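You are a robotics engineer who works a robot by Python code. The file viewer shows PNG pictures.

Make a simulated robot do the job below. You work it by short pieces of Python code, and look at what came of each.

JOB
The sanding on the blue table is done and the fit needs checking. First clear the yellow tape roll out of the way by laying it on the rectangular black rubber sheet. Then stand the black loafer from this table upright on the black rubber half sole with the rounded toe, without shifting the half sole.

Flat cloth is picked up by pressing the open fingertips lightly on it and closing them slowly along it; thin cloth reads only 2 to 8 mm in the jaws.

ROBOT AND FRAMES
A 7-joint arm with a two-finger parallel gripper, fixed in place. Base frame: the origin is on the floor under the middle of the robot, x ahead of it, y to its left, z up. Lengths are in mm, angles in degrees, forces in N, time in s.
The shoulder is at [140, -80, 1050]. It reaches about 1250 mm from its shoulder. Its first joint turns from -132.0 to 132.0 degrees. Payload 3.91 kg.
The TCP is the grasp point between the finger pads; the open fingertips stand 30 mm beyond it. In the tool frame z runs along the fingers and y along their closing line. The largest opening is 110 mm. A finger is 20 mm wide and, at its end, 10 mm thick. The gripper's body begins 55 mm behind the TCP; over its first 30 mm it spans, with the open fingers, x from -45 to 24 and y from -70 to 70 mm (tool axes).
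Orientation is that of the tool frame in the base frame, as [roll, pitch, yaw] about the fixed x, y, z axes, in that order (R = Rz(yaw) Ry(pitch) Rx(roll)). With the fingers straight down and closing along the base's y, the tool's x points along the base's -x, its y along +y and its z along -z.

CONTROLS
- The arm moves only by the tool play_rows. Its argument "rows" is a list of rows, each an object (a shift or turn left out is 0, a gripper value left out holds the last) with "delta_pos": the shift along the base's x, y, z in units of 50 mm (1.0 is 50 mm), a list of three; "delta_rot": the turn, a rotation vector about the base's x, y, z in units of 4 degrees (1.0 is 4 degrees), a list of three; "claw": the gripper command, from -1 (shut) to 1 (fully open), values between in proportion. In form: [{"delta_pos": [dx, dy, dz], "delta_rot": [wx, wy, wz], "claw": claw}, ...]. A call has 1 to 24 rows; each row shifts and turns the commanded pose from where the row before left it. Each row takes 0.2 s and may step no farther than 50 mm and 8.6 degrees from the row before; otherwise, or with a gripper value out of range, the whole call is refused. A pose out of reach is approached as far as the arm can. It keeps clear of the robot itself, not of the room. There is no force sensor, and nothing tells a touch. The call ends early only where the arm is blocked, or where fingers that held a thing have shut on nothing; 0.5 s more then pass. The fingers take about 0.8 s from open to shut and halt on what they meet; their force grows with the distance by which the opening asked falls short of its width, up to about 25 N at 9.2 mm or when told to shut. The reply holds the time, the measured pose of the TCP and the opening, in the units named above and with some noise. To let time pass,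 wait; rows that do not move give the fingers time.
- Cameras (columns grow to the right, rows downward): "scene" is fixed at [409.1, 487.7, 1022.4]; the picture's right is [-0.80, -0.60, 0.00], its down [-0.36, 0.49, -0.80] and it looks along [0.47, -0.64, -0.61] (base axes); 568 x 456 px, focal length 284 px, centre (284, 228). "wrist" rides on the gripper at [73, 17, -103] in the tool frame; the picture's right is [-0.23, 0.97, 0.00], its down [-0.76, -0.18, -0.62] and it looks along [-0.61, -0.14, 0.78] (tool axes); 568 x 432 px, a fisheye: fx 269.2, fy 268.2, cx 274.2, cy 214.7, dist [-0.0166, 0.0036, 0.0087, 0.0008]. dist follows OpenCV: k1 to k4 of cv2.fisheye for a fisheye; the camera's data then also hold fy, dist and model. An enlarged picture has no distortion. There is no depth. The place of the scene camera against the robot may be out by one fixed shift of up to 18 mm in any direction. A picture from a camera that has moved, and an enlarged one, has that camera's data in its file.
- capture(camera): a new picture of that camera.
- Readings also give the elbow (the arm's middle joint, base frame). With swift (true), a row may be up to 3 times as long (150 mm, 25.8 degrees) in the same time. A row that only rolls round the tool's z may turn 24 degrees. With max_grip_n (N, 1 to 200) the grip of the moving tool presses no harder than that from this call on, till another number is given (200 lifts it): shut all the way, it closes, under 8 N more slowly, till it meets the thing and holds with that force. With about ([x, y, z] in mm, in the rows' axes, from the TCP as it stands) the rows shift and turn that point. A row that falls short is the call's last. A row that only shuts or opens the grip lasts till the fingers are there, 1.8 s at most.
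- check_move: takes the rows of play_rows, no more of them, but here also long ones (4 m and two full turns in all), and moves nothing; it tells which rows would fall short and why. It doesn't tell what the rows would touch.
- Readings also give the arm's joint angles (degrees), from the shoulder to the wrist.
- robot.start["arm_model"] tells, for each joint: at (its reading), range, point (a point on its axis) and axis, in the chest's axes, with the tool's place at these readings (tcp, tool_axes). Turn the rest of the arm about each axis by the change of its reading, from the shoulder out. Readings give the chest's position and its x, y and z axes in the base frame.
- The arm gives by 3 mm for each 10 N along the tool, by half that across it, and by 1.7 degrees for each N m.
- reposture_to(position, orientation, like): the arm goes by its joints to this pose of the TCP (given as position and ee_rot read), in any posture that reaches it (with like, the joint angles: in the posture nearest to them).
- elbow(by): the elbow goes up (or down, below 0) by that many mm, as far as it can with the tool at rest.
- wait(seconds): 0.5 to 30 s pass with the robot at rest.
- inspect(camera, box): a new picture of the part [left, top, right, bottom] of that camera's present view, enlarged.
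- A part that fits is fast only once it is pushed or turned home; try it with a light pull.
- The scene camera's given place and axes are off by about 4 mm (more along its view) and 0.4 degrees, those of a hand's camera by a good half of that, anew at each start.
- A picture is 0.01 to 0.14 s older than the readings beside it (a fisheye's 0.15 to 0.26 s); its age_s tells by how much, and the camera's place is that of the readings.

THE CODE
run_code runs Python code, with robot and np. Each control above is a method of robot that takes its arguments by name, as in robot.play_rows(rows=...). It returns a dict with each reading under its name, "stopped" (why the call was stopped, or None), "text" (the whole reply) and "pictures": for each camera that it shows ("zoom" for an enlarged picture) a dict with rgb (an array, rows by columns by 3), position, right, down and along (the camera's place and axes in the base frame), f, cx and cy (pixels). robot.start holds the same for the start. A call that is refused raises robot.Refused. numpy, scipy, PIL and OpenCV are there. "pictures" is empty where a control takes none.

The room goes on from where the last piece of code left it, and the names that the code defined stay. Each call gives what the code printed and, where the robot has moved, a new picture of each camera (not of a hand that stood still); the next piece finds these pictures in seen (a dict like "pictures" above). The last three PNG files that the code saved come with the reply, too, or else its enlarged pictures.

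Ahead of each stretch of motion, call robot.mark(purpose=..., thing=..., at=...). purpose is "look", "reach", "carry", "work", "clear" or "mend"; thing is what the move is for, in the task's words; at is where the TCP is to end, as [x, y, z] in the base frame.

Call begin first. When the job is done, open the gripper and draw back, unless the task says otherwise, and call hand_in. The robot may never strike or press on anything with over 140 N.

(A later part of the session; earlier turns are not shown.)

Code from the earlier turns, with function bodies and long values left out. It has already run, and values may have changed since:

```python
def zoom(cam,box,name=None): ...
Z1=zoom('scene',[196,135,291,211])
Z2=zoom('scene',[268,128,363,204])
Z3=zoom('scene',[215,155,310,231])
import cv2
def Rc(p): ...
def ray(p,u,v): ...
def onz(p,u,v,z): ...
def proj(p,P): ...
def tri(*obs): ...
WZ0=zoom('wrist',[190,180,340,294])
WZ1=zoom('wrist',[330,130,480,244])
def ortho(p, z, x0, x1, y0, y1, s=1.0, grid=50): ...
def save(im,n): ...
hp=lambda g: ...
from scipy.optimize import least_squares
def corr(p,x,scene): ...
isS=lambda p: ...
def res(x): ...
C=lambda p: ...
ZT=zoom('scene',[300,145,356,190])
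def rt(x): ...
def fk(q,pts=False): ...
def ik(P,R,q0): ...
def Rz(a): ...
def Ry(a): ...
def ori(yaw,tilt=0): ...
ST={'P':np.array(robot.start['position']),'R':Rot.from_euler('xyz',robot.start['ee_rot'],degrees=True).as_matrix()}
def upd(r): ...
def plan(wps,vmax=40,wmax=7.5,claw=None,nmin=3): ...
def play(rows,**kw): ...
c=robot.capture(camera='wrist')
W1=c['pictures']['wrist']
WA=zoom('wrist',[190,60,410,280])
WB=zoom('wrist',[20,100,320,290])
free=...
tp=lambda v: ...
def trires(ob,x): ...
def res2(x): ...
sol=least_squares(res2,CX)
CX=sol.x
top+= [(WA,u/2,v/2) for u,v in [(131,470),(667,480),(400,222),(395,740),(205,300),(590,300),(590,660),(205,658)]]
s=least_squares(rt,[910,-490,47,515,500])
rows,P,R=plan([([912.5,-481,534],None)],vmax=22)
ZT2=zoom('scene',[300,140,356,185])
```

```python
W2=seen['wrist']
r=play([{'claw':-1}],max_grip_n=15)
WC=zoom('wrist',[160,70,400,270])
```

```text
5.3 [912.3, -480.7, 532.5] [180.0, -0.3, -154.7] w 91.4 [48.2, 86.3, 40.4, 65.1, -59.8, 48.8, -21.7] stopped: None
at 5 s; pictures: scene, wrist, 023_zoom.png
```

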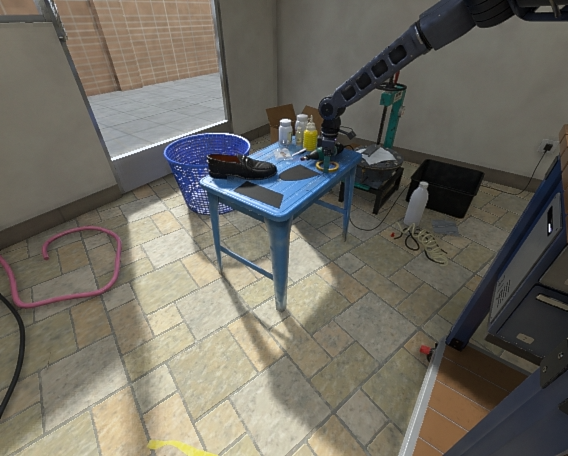

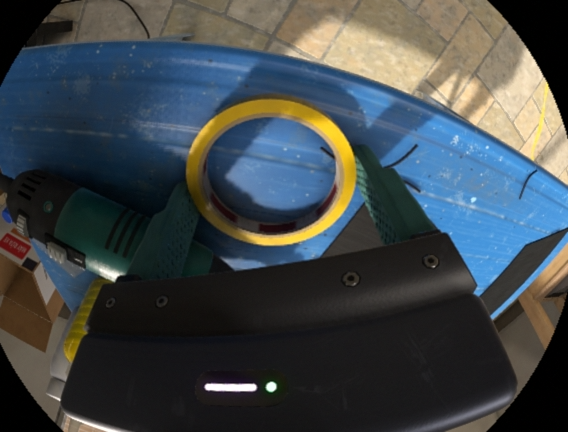

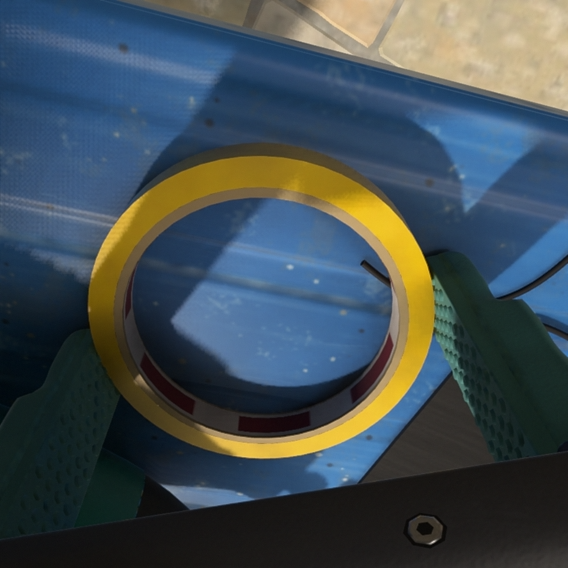

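```python
W3=seen['wrist']
ZT3=zoom('scene',[300,140,356,185])
save(cv2.resize(ZT3['rgb'],None,fx=2,fy=2,interpolation=cv2.INTER_CUBIC),'t.png')
save(np.hstack([ortho(C(w),501,830,990,-550,-370,2.5,grid=20) for w in (W1,W2,W3)]),'o1.png')
```

```text
at 5 s; pictures: t.png, o1.png
```

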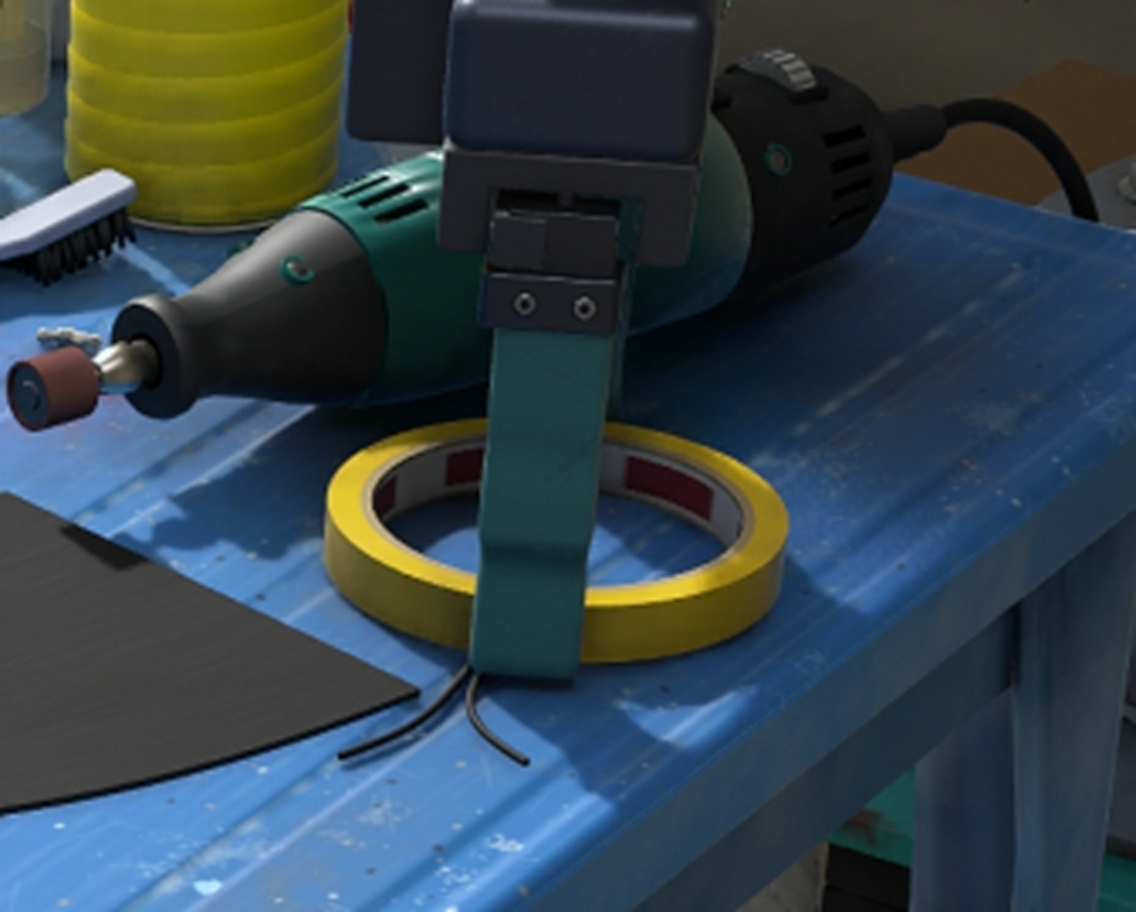

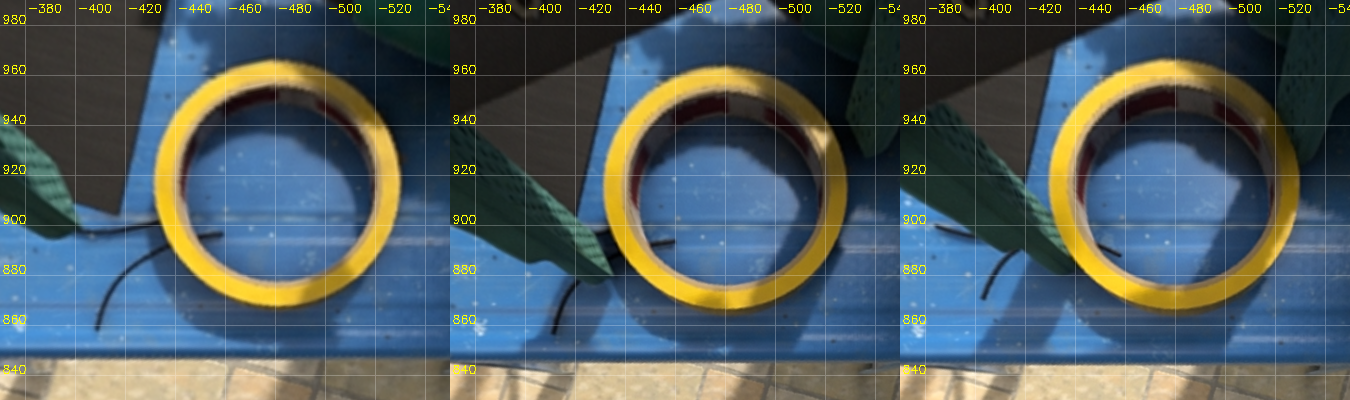

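```python
CMD={'P':np.array([911.,-480.8,531.7]),'R':ori(25)}
def go(wps,claw=None,vmax=40,wmax=7.5,check=True,dry=False,nmin=3,**kw):
    keep=(ST['P'],ST['R']);ST['P'],ST['R']=CMD['P'],CMD['R']
    rows,P,R=plan(wps,vmax,wmax,claw,nmin);ST['P'],ST['R']=keep
    if check and len(rows)<=24:
        t=robot.check_move(rows=rows)['text'];print(len(rows),t)
        if 'every row' not in t: return None
    if dry: return rows,P,R
    r=play(rows,**kw);CMD['P']=P[-1];CMD['R']=R[-1].as_matrix();return r
robot.mark(purpose='carry',thing='yellow tape roll',at=[996,-160,535])
r=go([([911,-480.8,560],None),([925,-430,592],None),([980,-220,592],None),([995,-160,570],None)],vmax=38)
W4=robot.capture(camera='wrist')['pictures']['wrist']
save(ortho(C(W4),502,840,1160,-460,-60,2.4,grid=20),'o1.png')
```

```text
12 every row is in reach
8.1 [994.3, -159.1, 568.3] [-179.9, -0.2, -154.7] w 90.6 [27.8, 82.6, 41.3, 70.4, -60.5, 49.0, 2.8] stopped: None
at 8 s; pictures: scene, wrist, o1.png
```

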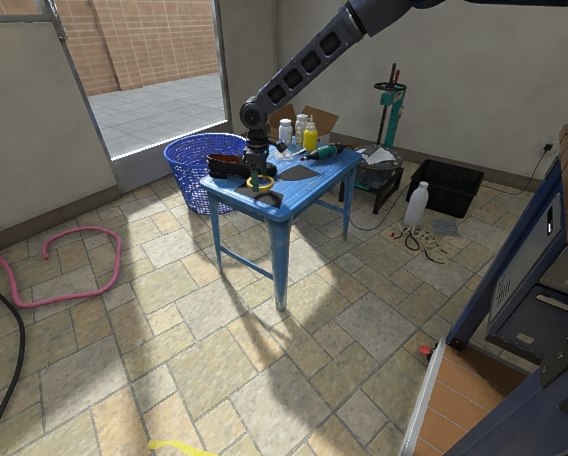

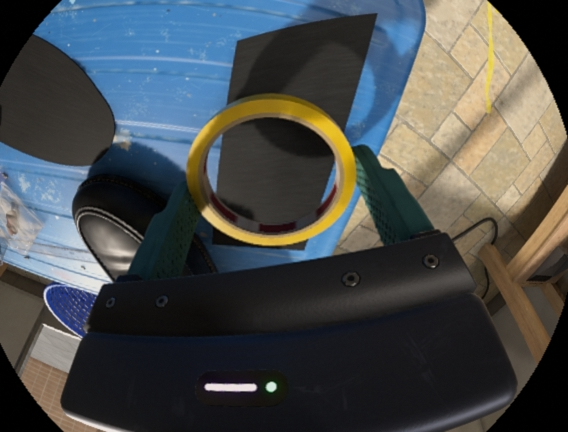

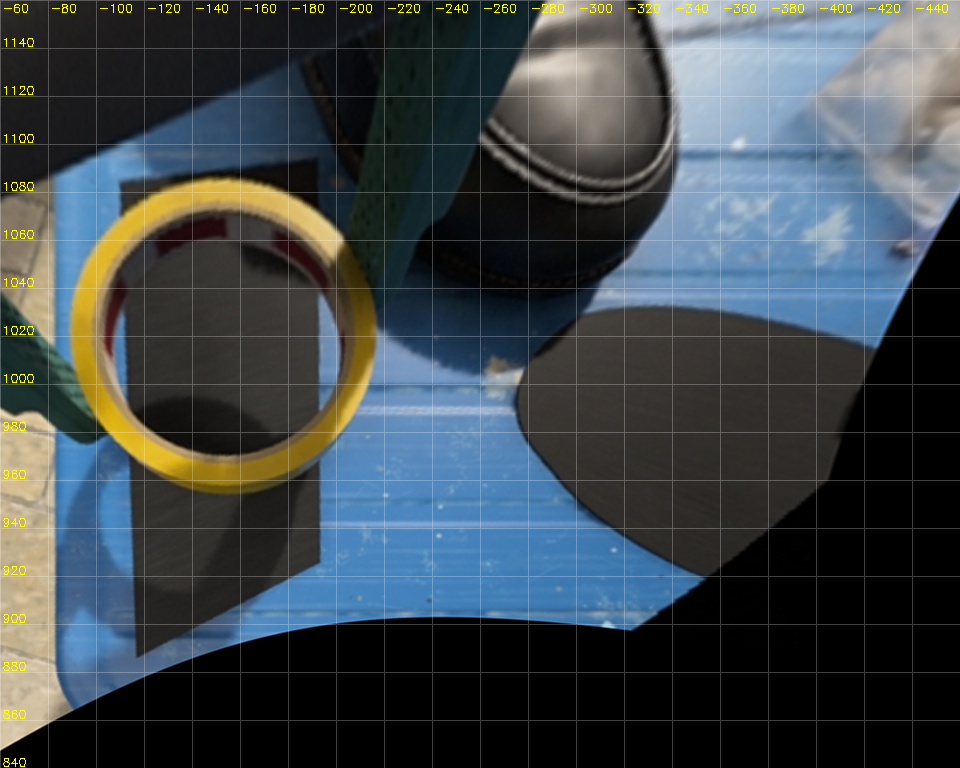

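```python
r=robot.wait(seconds=0.5);upd(r)
W4=robot.capture(camera='wrist')['pictures']['wrist']
save(ortho(C(W4),502,840,1160,-460,-60,2.4,grid=20),'o1.png')
WD=zoom('wrist',[170,0,410,260])
save(cv2.resize(WD['rgb'],None,fx=2,fy=2,interpolation=cv2.INTER_CUBIC),'wa.png')
ZS=zoom('scene',[220,150,315,226])
im=ZS['rgb'].copy()
for dy in (-45.3,55.3):
    for dx in (-10,10):
        u,v=proj(C(ZS),tp([dx,dy,30]))[0]; cv2.circle(im,(int(round(u)),int(round(v))),1,(255,0,0),-1)
save(cv2.resize(im,None,fx=2,fy=2,interpolation=cv2.INTER_CUBIC),'g.png')
print(np.array([onz(C(Z3),u,v,502) for u,v in [(107,215),(191,155),(411,238),(387,321)]]).round(1))
```

```text
8.6 [994.3, -159.5, 568.7] [-179.9, -0.2, -154.7] w 90.6 [27.9, 82.6, 41.3, 70.4, -60.5, 48.9, 2.7] stopped: None
[[1087.4 -114.7  502. ]
 [1098.2 -200.4  502. ]
 [ 925.7 -201.4  502. ]
 [ 883.9 -123.2  502. ]]
at 9 s; pictures: scene, wrist, o1.png, wa.png, g.png
```

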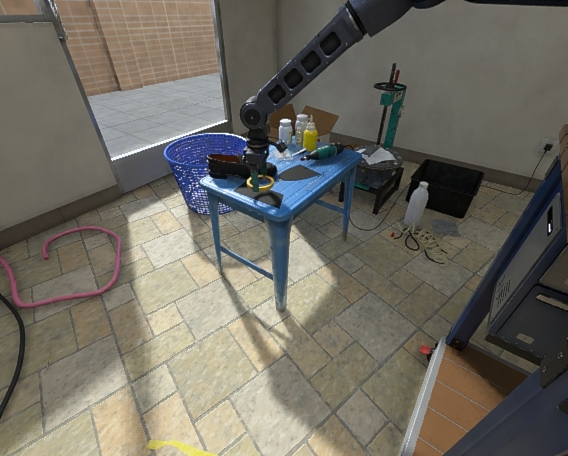

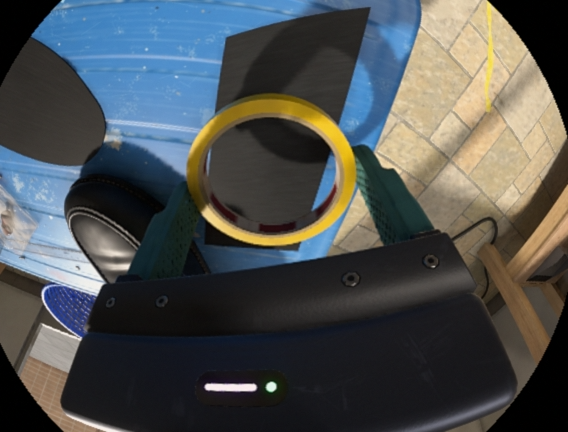

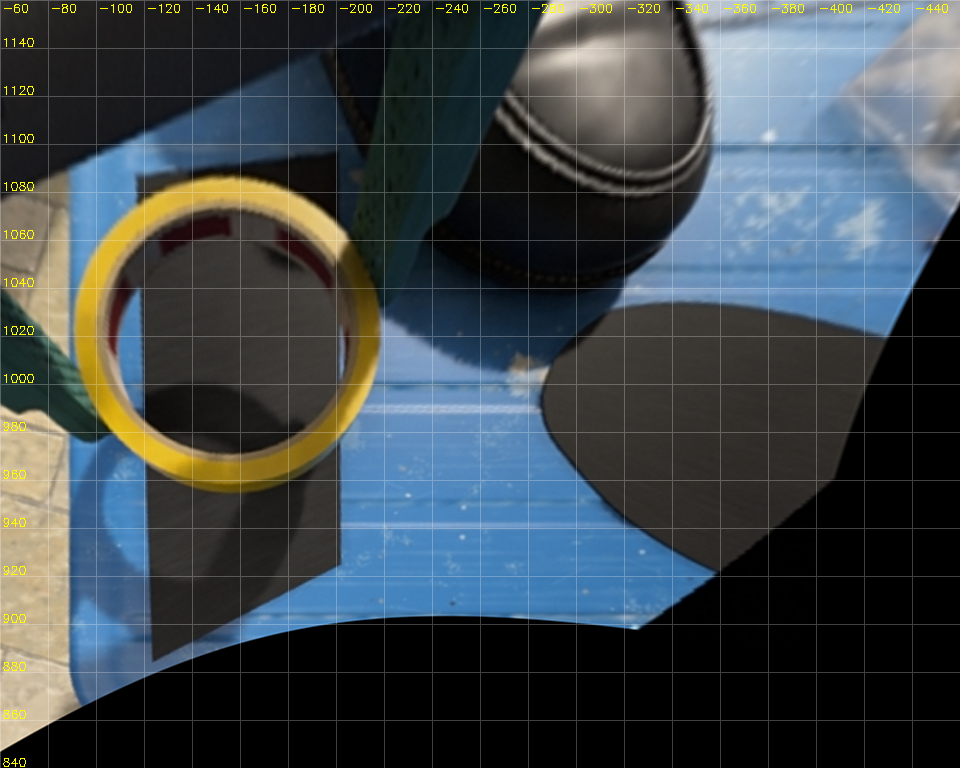

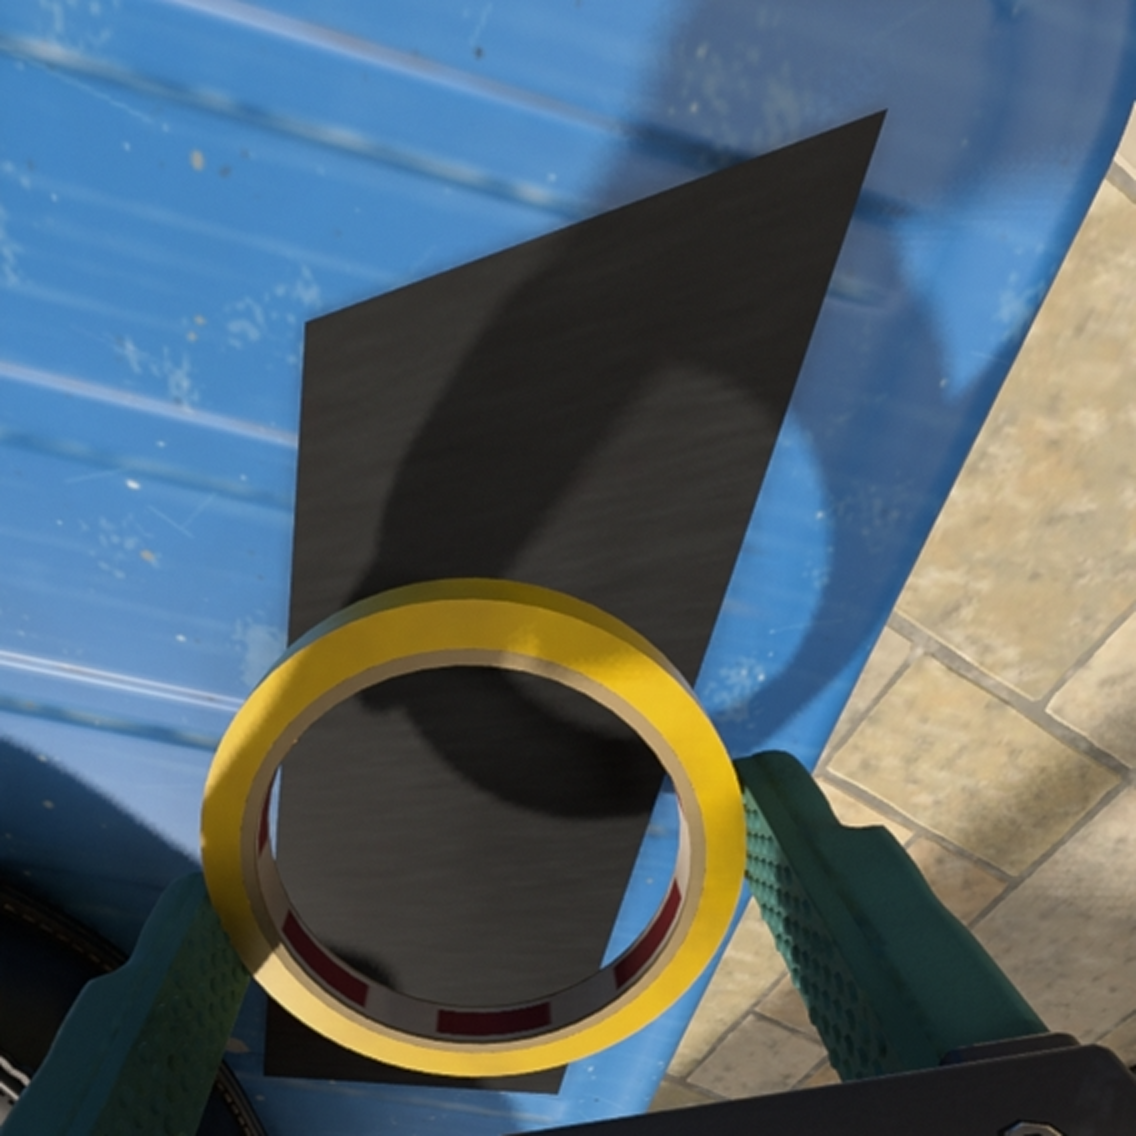

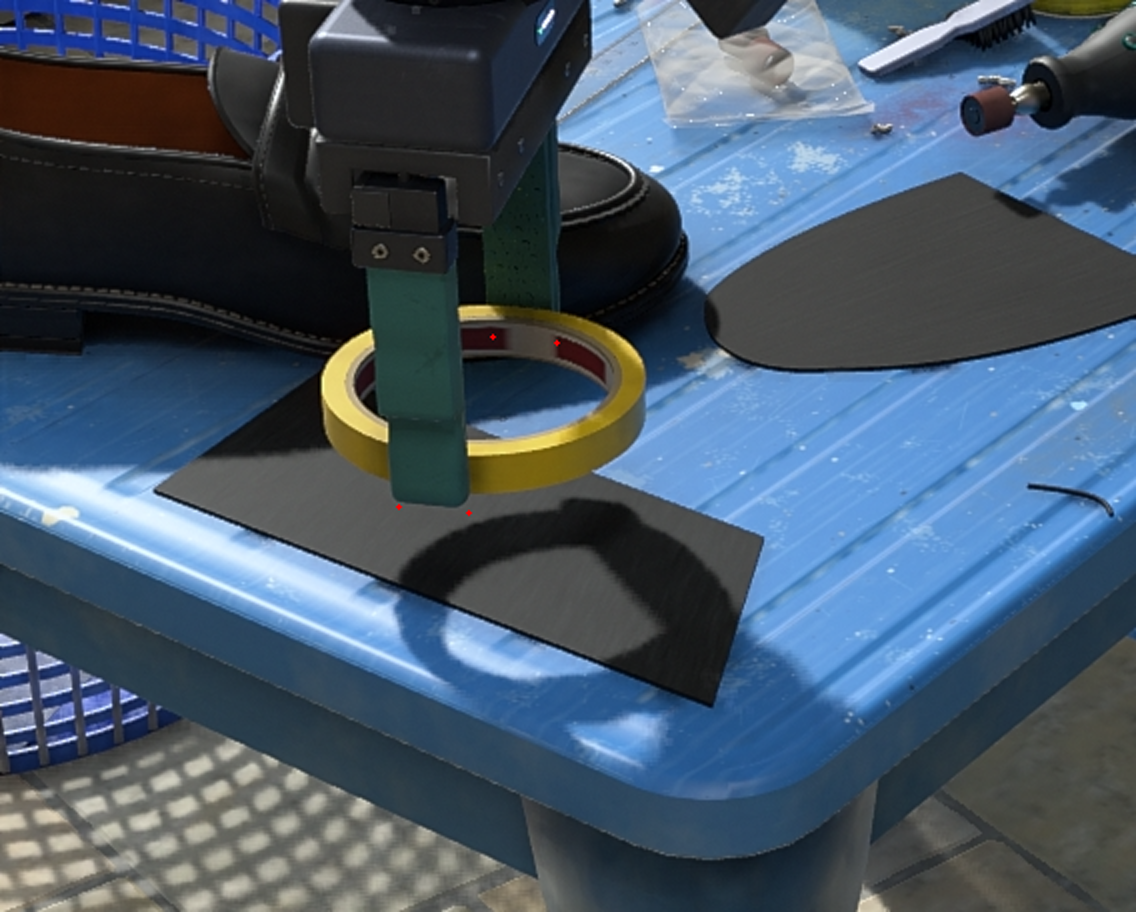

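```python
WE=zoom('wrist',[20,130,230,300])
robot.mark(purpose='carry',thing='yellow tape roll',at=[996,-160,534])
r=go([([996,-160,534.2],None)],vmax=14)
robot.mark(purpose='clear',thing='yellow tape roll',at=[996,-160,534])
r=play([{'claw':1}])
ZS=zoom('scene',[220,150,315,226])
save(cv2.resize(WE['rgb'],None,fx=2,fy=2,interpolation=cv2.INTER_CUBIC),'wa.png')
g=lambda im,ga=0.6: (255*(im/255.)**ga).astype(np.uint8)
ZL=Z1
save(cv2.resize(g(Z1['rgb'][80:300,40:520]),None,fx=3,fy=3,interpolation=cv2.INTER_CUBIC),'l.png')
save(ZS['rgb'],'g.png')
```

```text
4 every row is in reach
9.7 [995.0, -160.3, 534.0] [-179.9, -0.2, -154.7] w 90.6 [26.8, 85.3, 40.1, 67.7, -60.5, 47.7, 1.9] stopped: None
10.5 [994.7, -160.5, 533.6] [-179.9, -0.2, -154.7] w 109.9 [26.8, 85.3, 40.0, 67.7, -60.5, 47.7, 2.0] stopped: None
at 11 s; pictures: scene, wrist, wa.png, l.png, g.png
```

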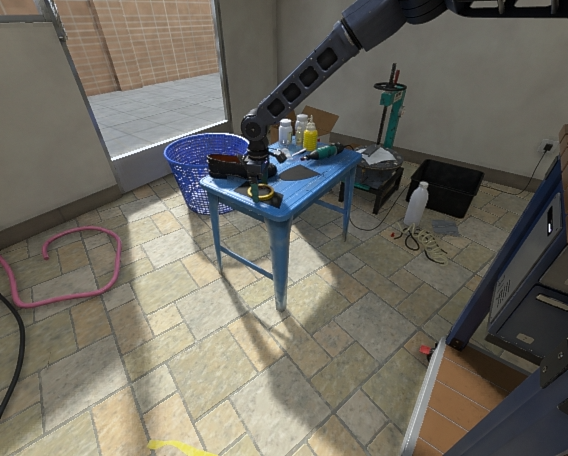

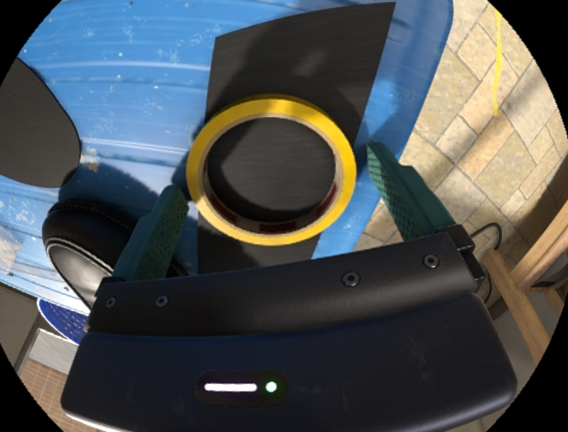

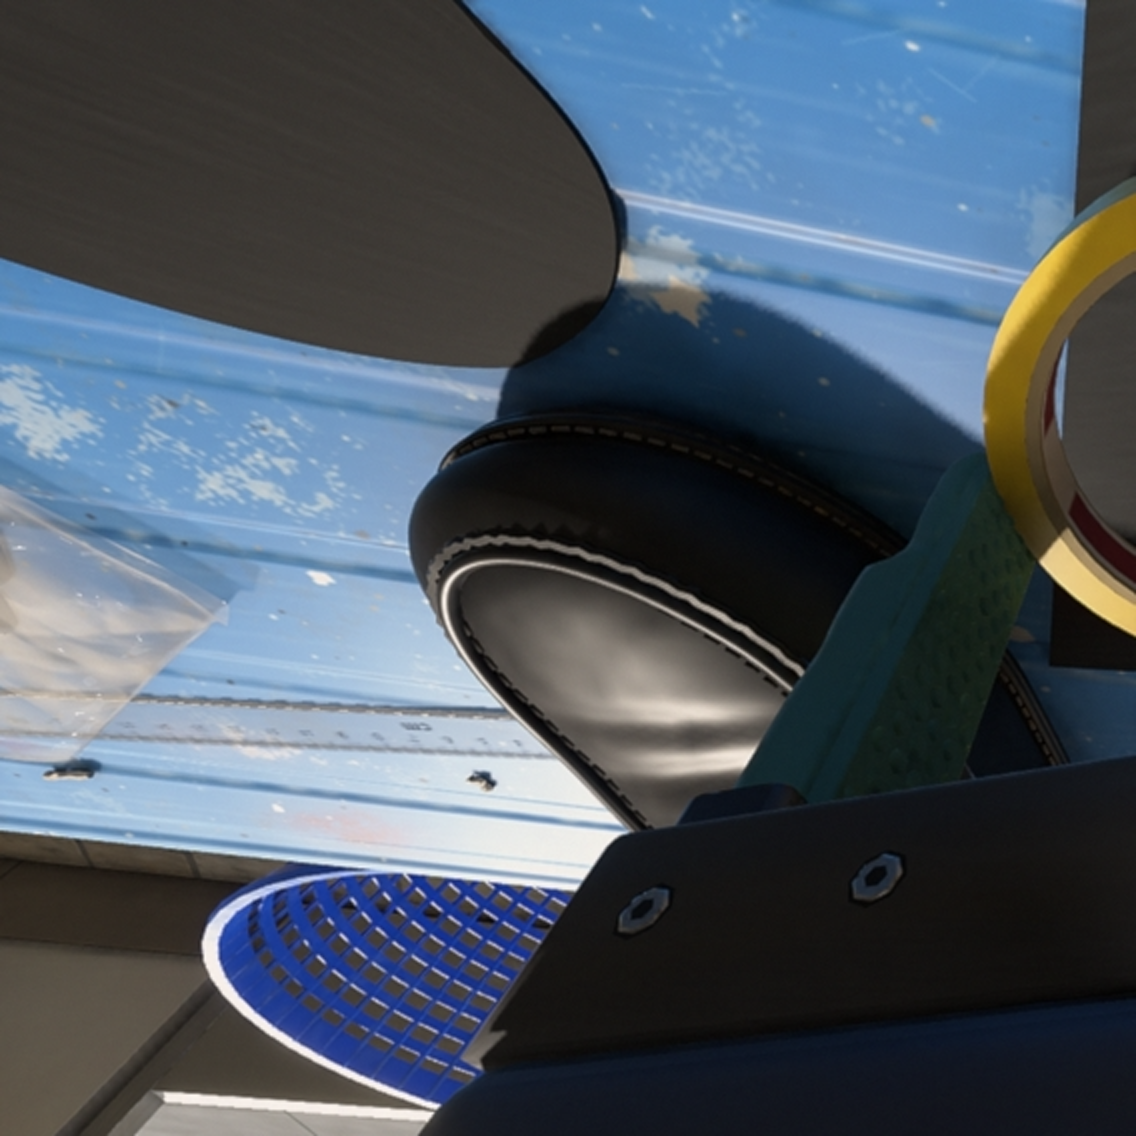

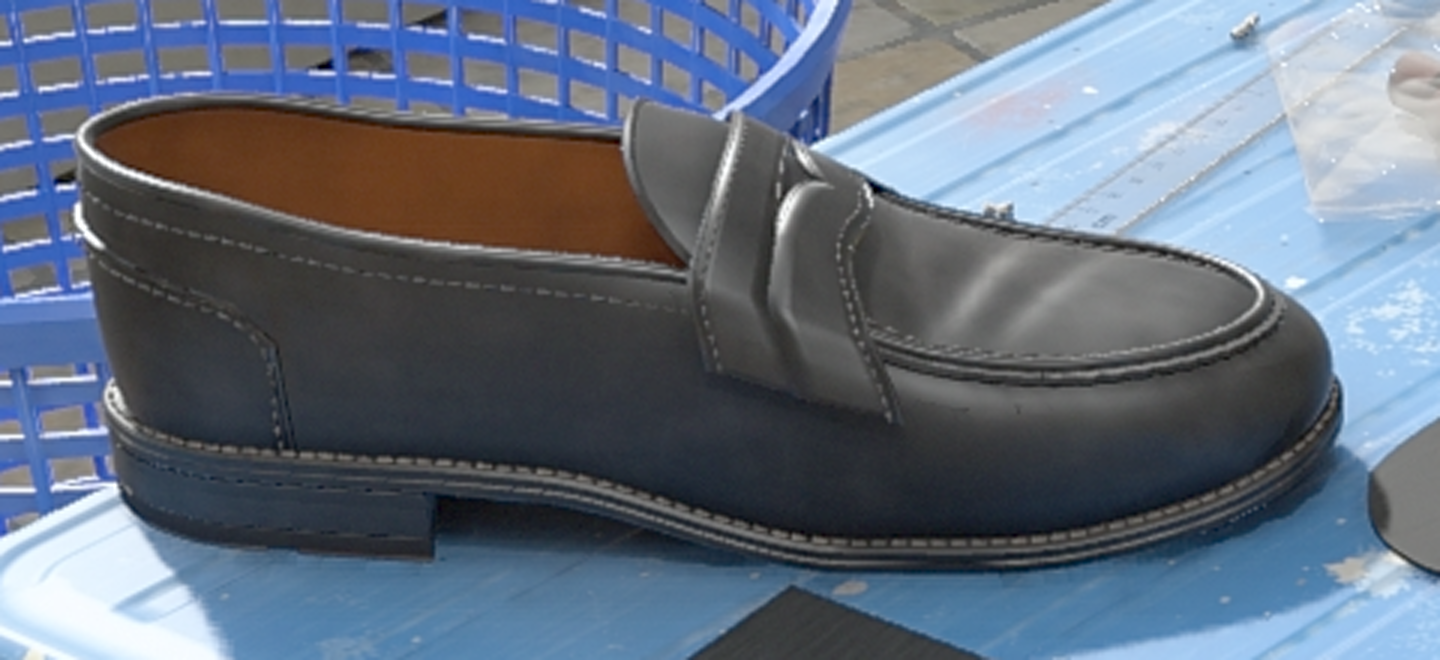

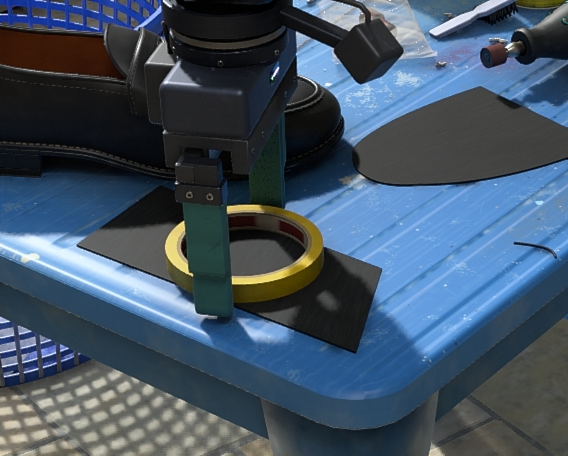

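```python
W5=seen['wrist']
free=[[(Z3,107,215),(WD,559/2,1093/2)],[(Z3,191,155),(WD,264/2,1075/2)],[(Z3,411,238),(WD,305/2,322/2)],[(Z3,387,320),(WD,887/2,109/2)],
[(Z1,40+998/3,80+209/3),(WE,482/2,779/2)],[(Z1,40+1245/3,80+27/3),(WE,70/2,773/2)],[(Z1,40+1294/3,80+284/3),(WE,320/2,578/2)]]
for ob in free: print(tri(*[(C(p),u,v) for p,u,v in ob]))
sol=least_squares(res2,CX);CX=sol.x;print(CX.round(2))
for ob in free: print(tri(*[(C(p),u,v) for p,u,v in ob]))
L=lambda u,v,z: onz(C(Z1),40+u/3,80+v/3,z).round(1)
print('heel',L(433,560,500),L(300,554,500),L(170,535,500),L(125,500,500),'ball',L(850,571,500),L(1000,571,502))
def side(p,O,yaw,a0,a1,z0,z1,s=3):
    d=np.array([np.cos(np.radians(yaw)),np.sin(np.radians(yaw)),0])
    A,Z=np.meshgrid(np.arange(a1,a0,-1/s),np.arange(z1,z0,-1/s))
    P=np.array([O[0],O[1],0])+A.reshape(-1,1)*d+Z.reshape(-1,1)*np.array([0,0,1.])
    uv=proj(p,P).astype(np.float32).reshape(*A.shape,2)
    im=g(cv2.remap(np.ascontiguousarray(p['rgb']),uv[...,0],uv[...,1],cv2.INTER_CUBIC));ov=im.copy()
    for a in range(a0,a1+1,20): cv2.line(ov,(int((a1-a)*s),0),(int((a1-a)*s),im.shape[0]),(255,255,255),1)
    for z in range(z0,z1+1,20): cv2.line(ov,(0,int((z1-z)*s)),(im.shape[1],int((z1-z)*s)),(255,255,255),1)
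    im=cv2.addWeighted(im,.75,ov,.25,0)
    for a in range(a0,a1+1,20): cv2.putText(im,str(a),(int((a1-a)*s)+2,12),0,0.4,(255,255,0),1)
    for z in range(z0,z1+1,20): cv2.putText(im,str(z),(2,int((z1-z)*s)-2),0,0.4,(255,255,0),1)
    return im
save(side(C(Z1),(1150,-230),39,-160,160,480,620),'s.png')
```

```text
(array([1087.9, -115.2,  501.6]), [0.1, 0.1])
(array([1097.7, -200. ,  502.1]), [0.2, 0.2])
(array([ 925.4, -201.4,  502.1]), [0.3, 0.3])
(array([ 884.2, -123.2,  502.5]), [0.3, 0.3])
(array([1189.6, -373. ,  499.2]), [0.9, 0.9])
(array([1219.1, -505. ,  495. ]), [0.6, 0.6])
(array([1107.5, -383.7,  499.2]), [0.3, 0.3])
[ 3.7200e+00  6.7000e-01 -8.6400e+00 -1.6000e-01  1.0000e-01  1.0000e-02
  1.1900e+00 -2.0900e+00 -1.1500e+00 -1.3000e-01  2.7000e-01  1.1000e-01
  5.0086e+02]
(array([1087.9, -115.1,  500.9]), [0.4, 0.4])
(array([1098. , -200.2,  501.3]), [0.3, 0.3])
(array([ 925.5, -201.9,  501. ]), [0.2, 0.2])
(array([ 883.9, -123.2,  501.9]), [0.4, 0.4])
(array([1189.5, -372.8,  498.7]), [0.3, 0.3])
(array([1211.4, -495.8,  499.2]), [0.1, 0.1])
(array([1111.2, -388. ,  495.7]), [0.1, 0.1])
heel [1168.  -163.6  500. ] [1192.7 -148.6  500. ] [1221.4 -137.9  500. ] [1241.5 -143.1  500. ] ball [1093.5 -212.9  500. ] [1065.4 -229.1  502. ]
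at 11 s; pictures: s.png
```

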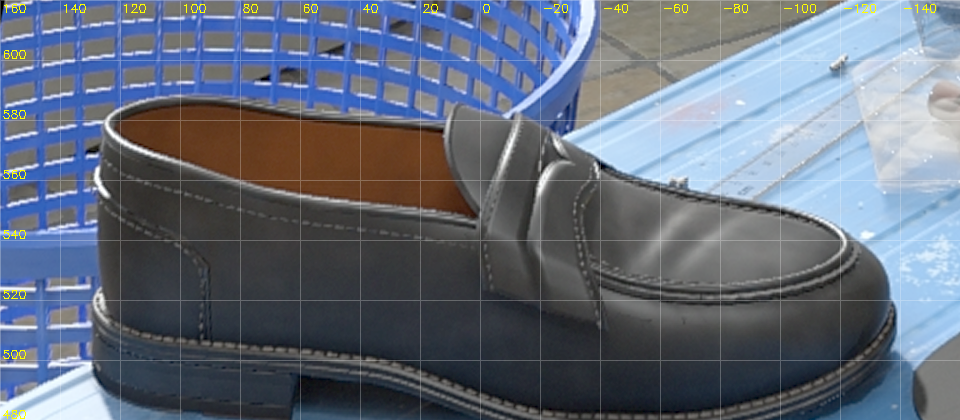

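```python
robot.mark(purpose='reach',thing='black loafer',at=[1156,-225,550])
r=go([([996,-160,572],ori(25)),([1040,-188,630],ori(31,9)),([1124,-250,640],ori(39,20))],vmax=36)
r=robot.wait(seconds=0.5);upd(r)
W6=robot.capture(camera='wrist')['pictures']['wrist']
WG=zoom('wrist',[130,0,420,280])
save(cv2.resize(g(WG['rgb']),None,fx=2,fy=2,interpolation=cv2.INTER_CUBIC),'wa.png')
save(g(ortho(C(W6),515,1000,1320,-380,-60,2.6,grid=20)),'o1.png')
```

```text
8 every row is in reach
12.6 [1124.4, -250.7, 639.0] [179.9, 19.6, -141.0] w 109.9 [33.7, 90.1, 57.4, 50.3, -55.6, 48.5, -34.1] stopped: None
13.1 [1124.2, -250.9, 639.0] [-180.0, 19.6, -141.0] w 109.9 [33.7, 90.0, 57.3, 50.5, -55.7, 48.3, -33.9] stopped: None
at 13 s; pictures: scene, wrist, wa.png, o1.png
```

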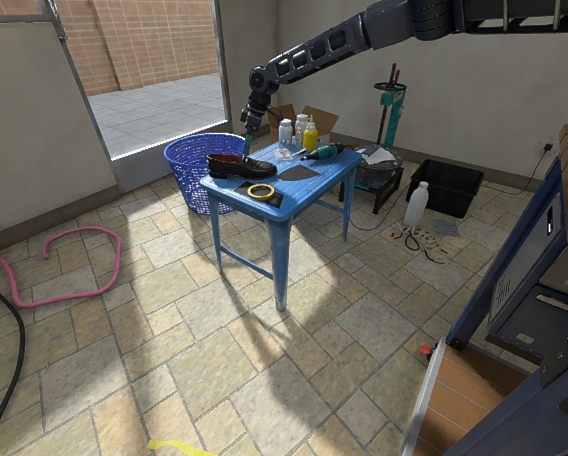

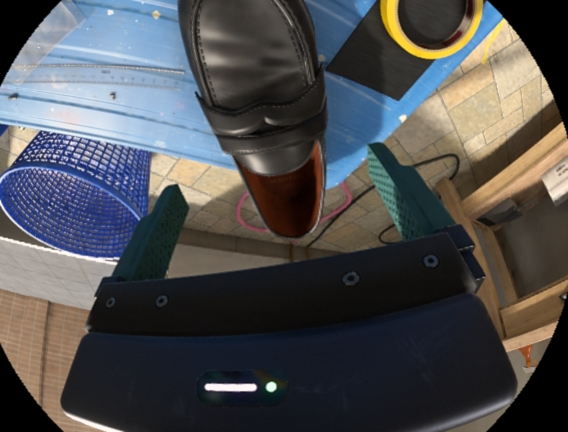

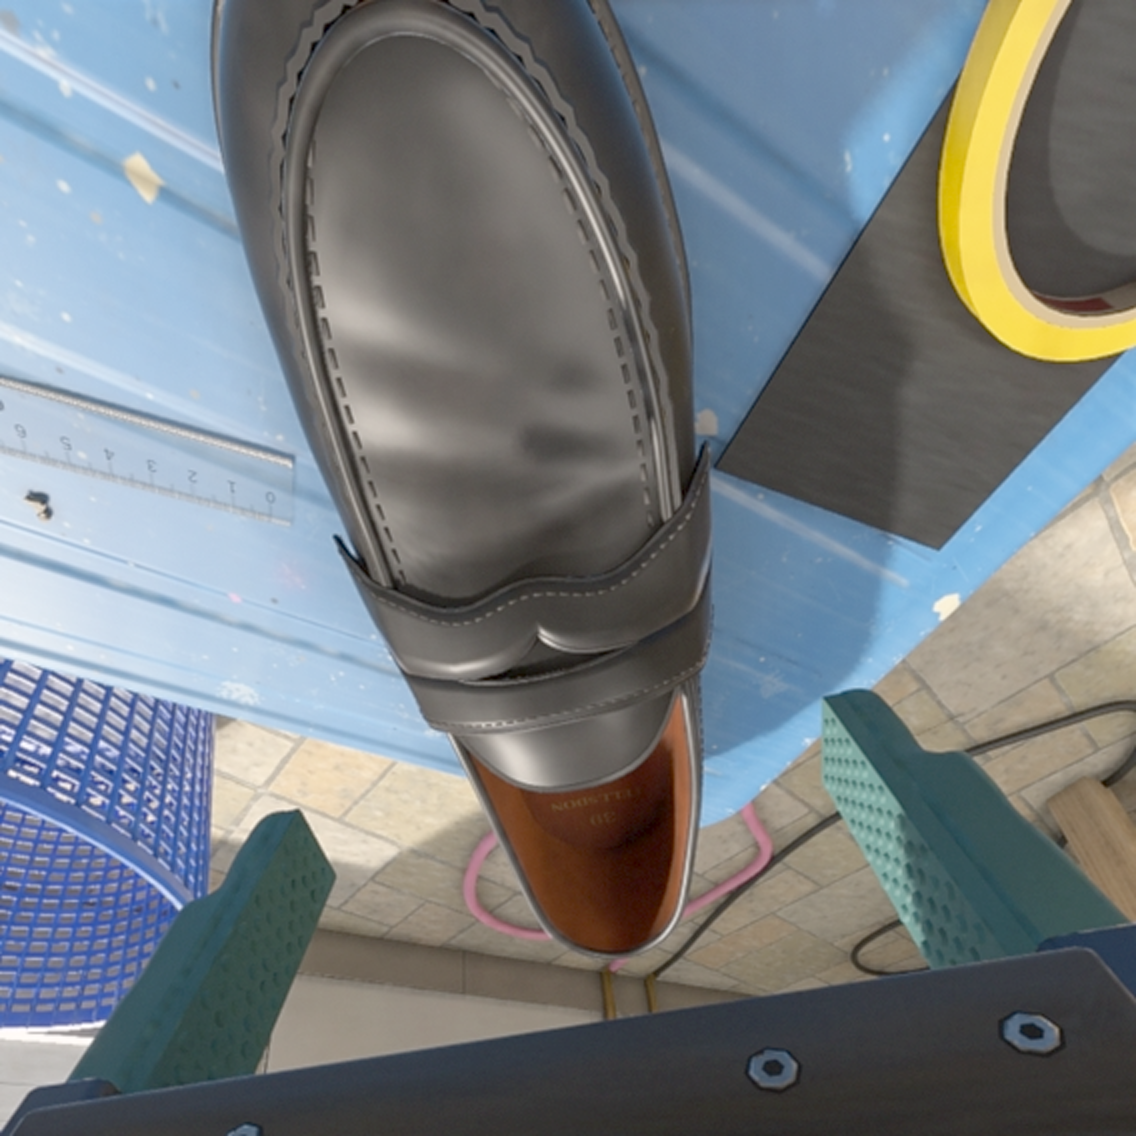

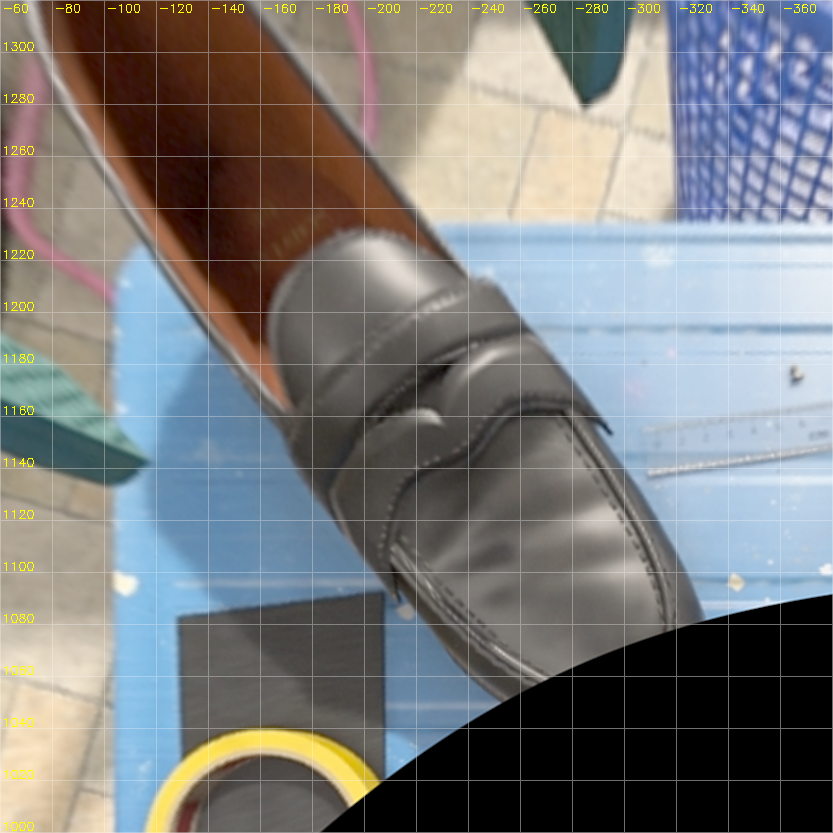

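```python
LP=lambda u,v:(C(Z1),40+u/3,80+v/3)
WP=lambda u,v:(C(WG),u/2,v/2)
F={}
for n,a,b in [('strapcorner',(897,425),(707,442)),('slot',(828,185),(540,632)),('tongue',(640,101),(565,791)),('heeltop',(80,140),(618,955)),('topline',(690,270),(690,685)),('aprontoe',(1258,290),(400,33))]:
    F[n],e=tri(LP(*a),WP(*b));print(n,F[n],e)
F['strapfar']=onz(*WP(336,535),F['strapcorner'][2]);F['toplinefar']=onz(*WP(455,738),F['topline'][2])
print(tri((C(Z3),191,155),WP(716,468)),tri((C(Z3),107,215),WP(940,549)))
O=np.array([1150,-230.]);yw=39
def loc(P): 
    d=np.array(P[:2])-O;c,s=np.cos(np.radians(yw)),np.sin(np.radians(yw));return np.array([d@[c,s],d@[-s,c],P[2]]).round(1)
for n in F: print(n,loc(F[n]))
for uv in [(433,560),(300,554),(170,535)]: print('heel',loc(L(*uv,500)))
# top line near/far from the wrist picture
for z in (562,):
    for uv in [(697,780),(692,860),(485,800),(520,880)]: print(uv,loc(onz(*WP(*uv),z)))
def ortho2(p,z,O,yaw,a0,a1,b0,b1,s=3):
    d=np.array([np.cos(np.radians(yaw)),np.sin(np.radians(yaw)),0]);n=np.array([-d[1],d[0],0])
    A,B=np.meshgrid(np.arange(a1,a0,-1/s),np.arange(b0,b1,1/s))
    P=np.array([O[0],O[1],z])+A.reshape(-1,1)*d+B.reshape(-1,1)*n
    uv=proj(p,P).astype(np.float32).reshape(*A.shape,2)
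    im=g(cv2.remap(np.ascontiguousarray(p['rgb']),uv[...,0],uv[...,1],cv2.INTER_CUBIC));ov=im.copy()
    for a in range(a0,a1+1,20): cv2.line(ov,(int((a1-a)*s),0),(int((a1-a)*s),im.shape[0]),(255,255,255),1)
    for b in range(b0,b1+1,20): cv2.line(ov,(0,int((b-b0)*s)),(im.shape[1],int((b-b0)*s)),(255,255,255) if b else (255,0,0),1)
    im=cv2.addWeighted(im,.7,ov,.3,0)
    for a in range(a0,a1+1,20): cv2.putText(im,str(a),(int((a1-a)*s)+2,12),0,0.4,(255,255,0),1)
    for b in range(b0,b1+1,20): cv2.putText(im,str(b),(2,int((b-b0)*s)-2),0,0.4,(255,255,0),1)
    return im
save(np.vstack([ortho2(C(Z1),507,O,39,-160,160,-60,60),ortho2(C(W6),530,O,39,-160,160,-60,60),ortho2(C(Z1),564,O,39,-160,160,-60,60)]),'s.png')
```

```text
strapcorner [1083.5 -220.7  533.5] [0.5, 0.5]
slot [1125.  -247.8  566.5] [0.3, 0.3]
tongue [1156.8 -226.4  584.5] [0.3, 0.3]
heeltop [1249.3 -153.4  577.4] [0.5, 0.5]
topline [1124.1 -203.3  564.7] [1.4, 1.4]
aprontoe [1053.5 -303.2  541.6] [0.0, 0.0]
(array([1097.1, -199.5,  501.6]), [0.0, 0.0]) (array([1086.7, -114.3,  501.3]), [0.0, 0.0])
strapcorner [-45.8  49.1 533.5]
slot [-30.6   1.9 566.5]
tongue [  7.6  -1.5 584.5]
heeltop [125.4  -3.  577.4]
topline [ -3.3  37.  564.7]
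aprontoe [-121.1    3.8  541.6]
strapfar [-47.8 -45.3 533.5]
toplinefar [ -1.  -30.1 564.7]
heel [ 55.8  40.3 500. ]
heel [ 84.4  36.4 500. ]
heel [113.4  26.6 500. ]
(697, 780) [ 42.   37.2 562. ]
(692, 860) [ 88.3  33.  562. ]
(485, 800) [ 30.6 -31.1 562. ]
(520, 880) [ 79.9 -32.7 562. ]
at 13 s; pictures: s.png
```

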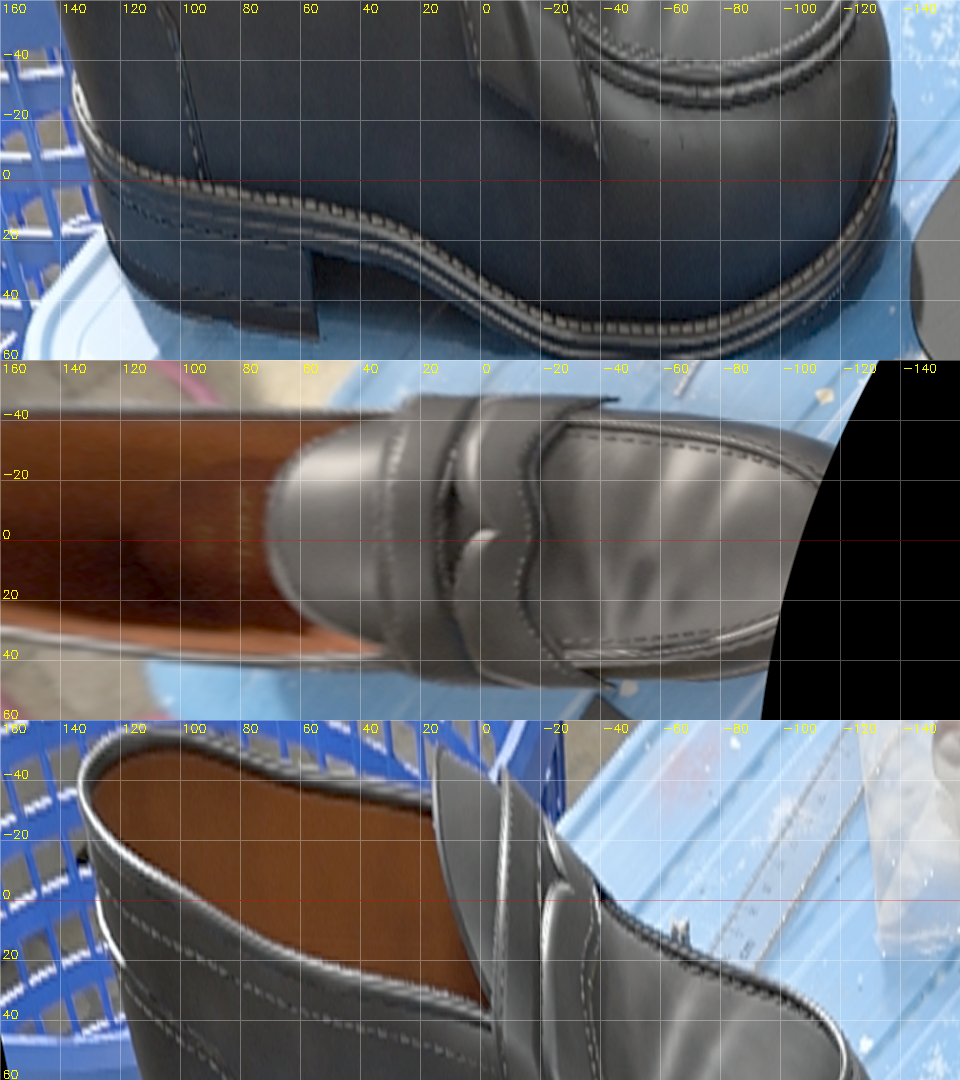

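```python
ZH0=zoom('scene',[268,140,348,204])
robot.mark(purpose='reach',thing='black loafer',at=[1151,-225,543])
r=go([([1151.2,-224.6,543.5],ori(38.4,20))],vmax=24)
ZS=zoom('scene',[196,125,291,201])
WH=zoom('wrist',[110,30,450,290])
save(ZH0['rgb'],'h0.png');save(cv2.resize(g(ZS['rgb']),None,fx=2,fy=2,interpolation=cv2.INTER_CUBIC),'g.png');save(g(WH['rgb']),'wa.png')
```

```text
6 every row is in reach
14.7 [1152.0, -225.9, 543.2] [179.8, 19.7, -141.4] w 109.9 [24.5, 100.2, 58.0, 31.3, -52.4, 49.5, -42.0] stopped: None
at 15 s; pictures: scene, wrist, h0.png, g.png, wa.png
```

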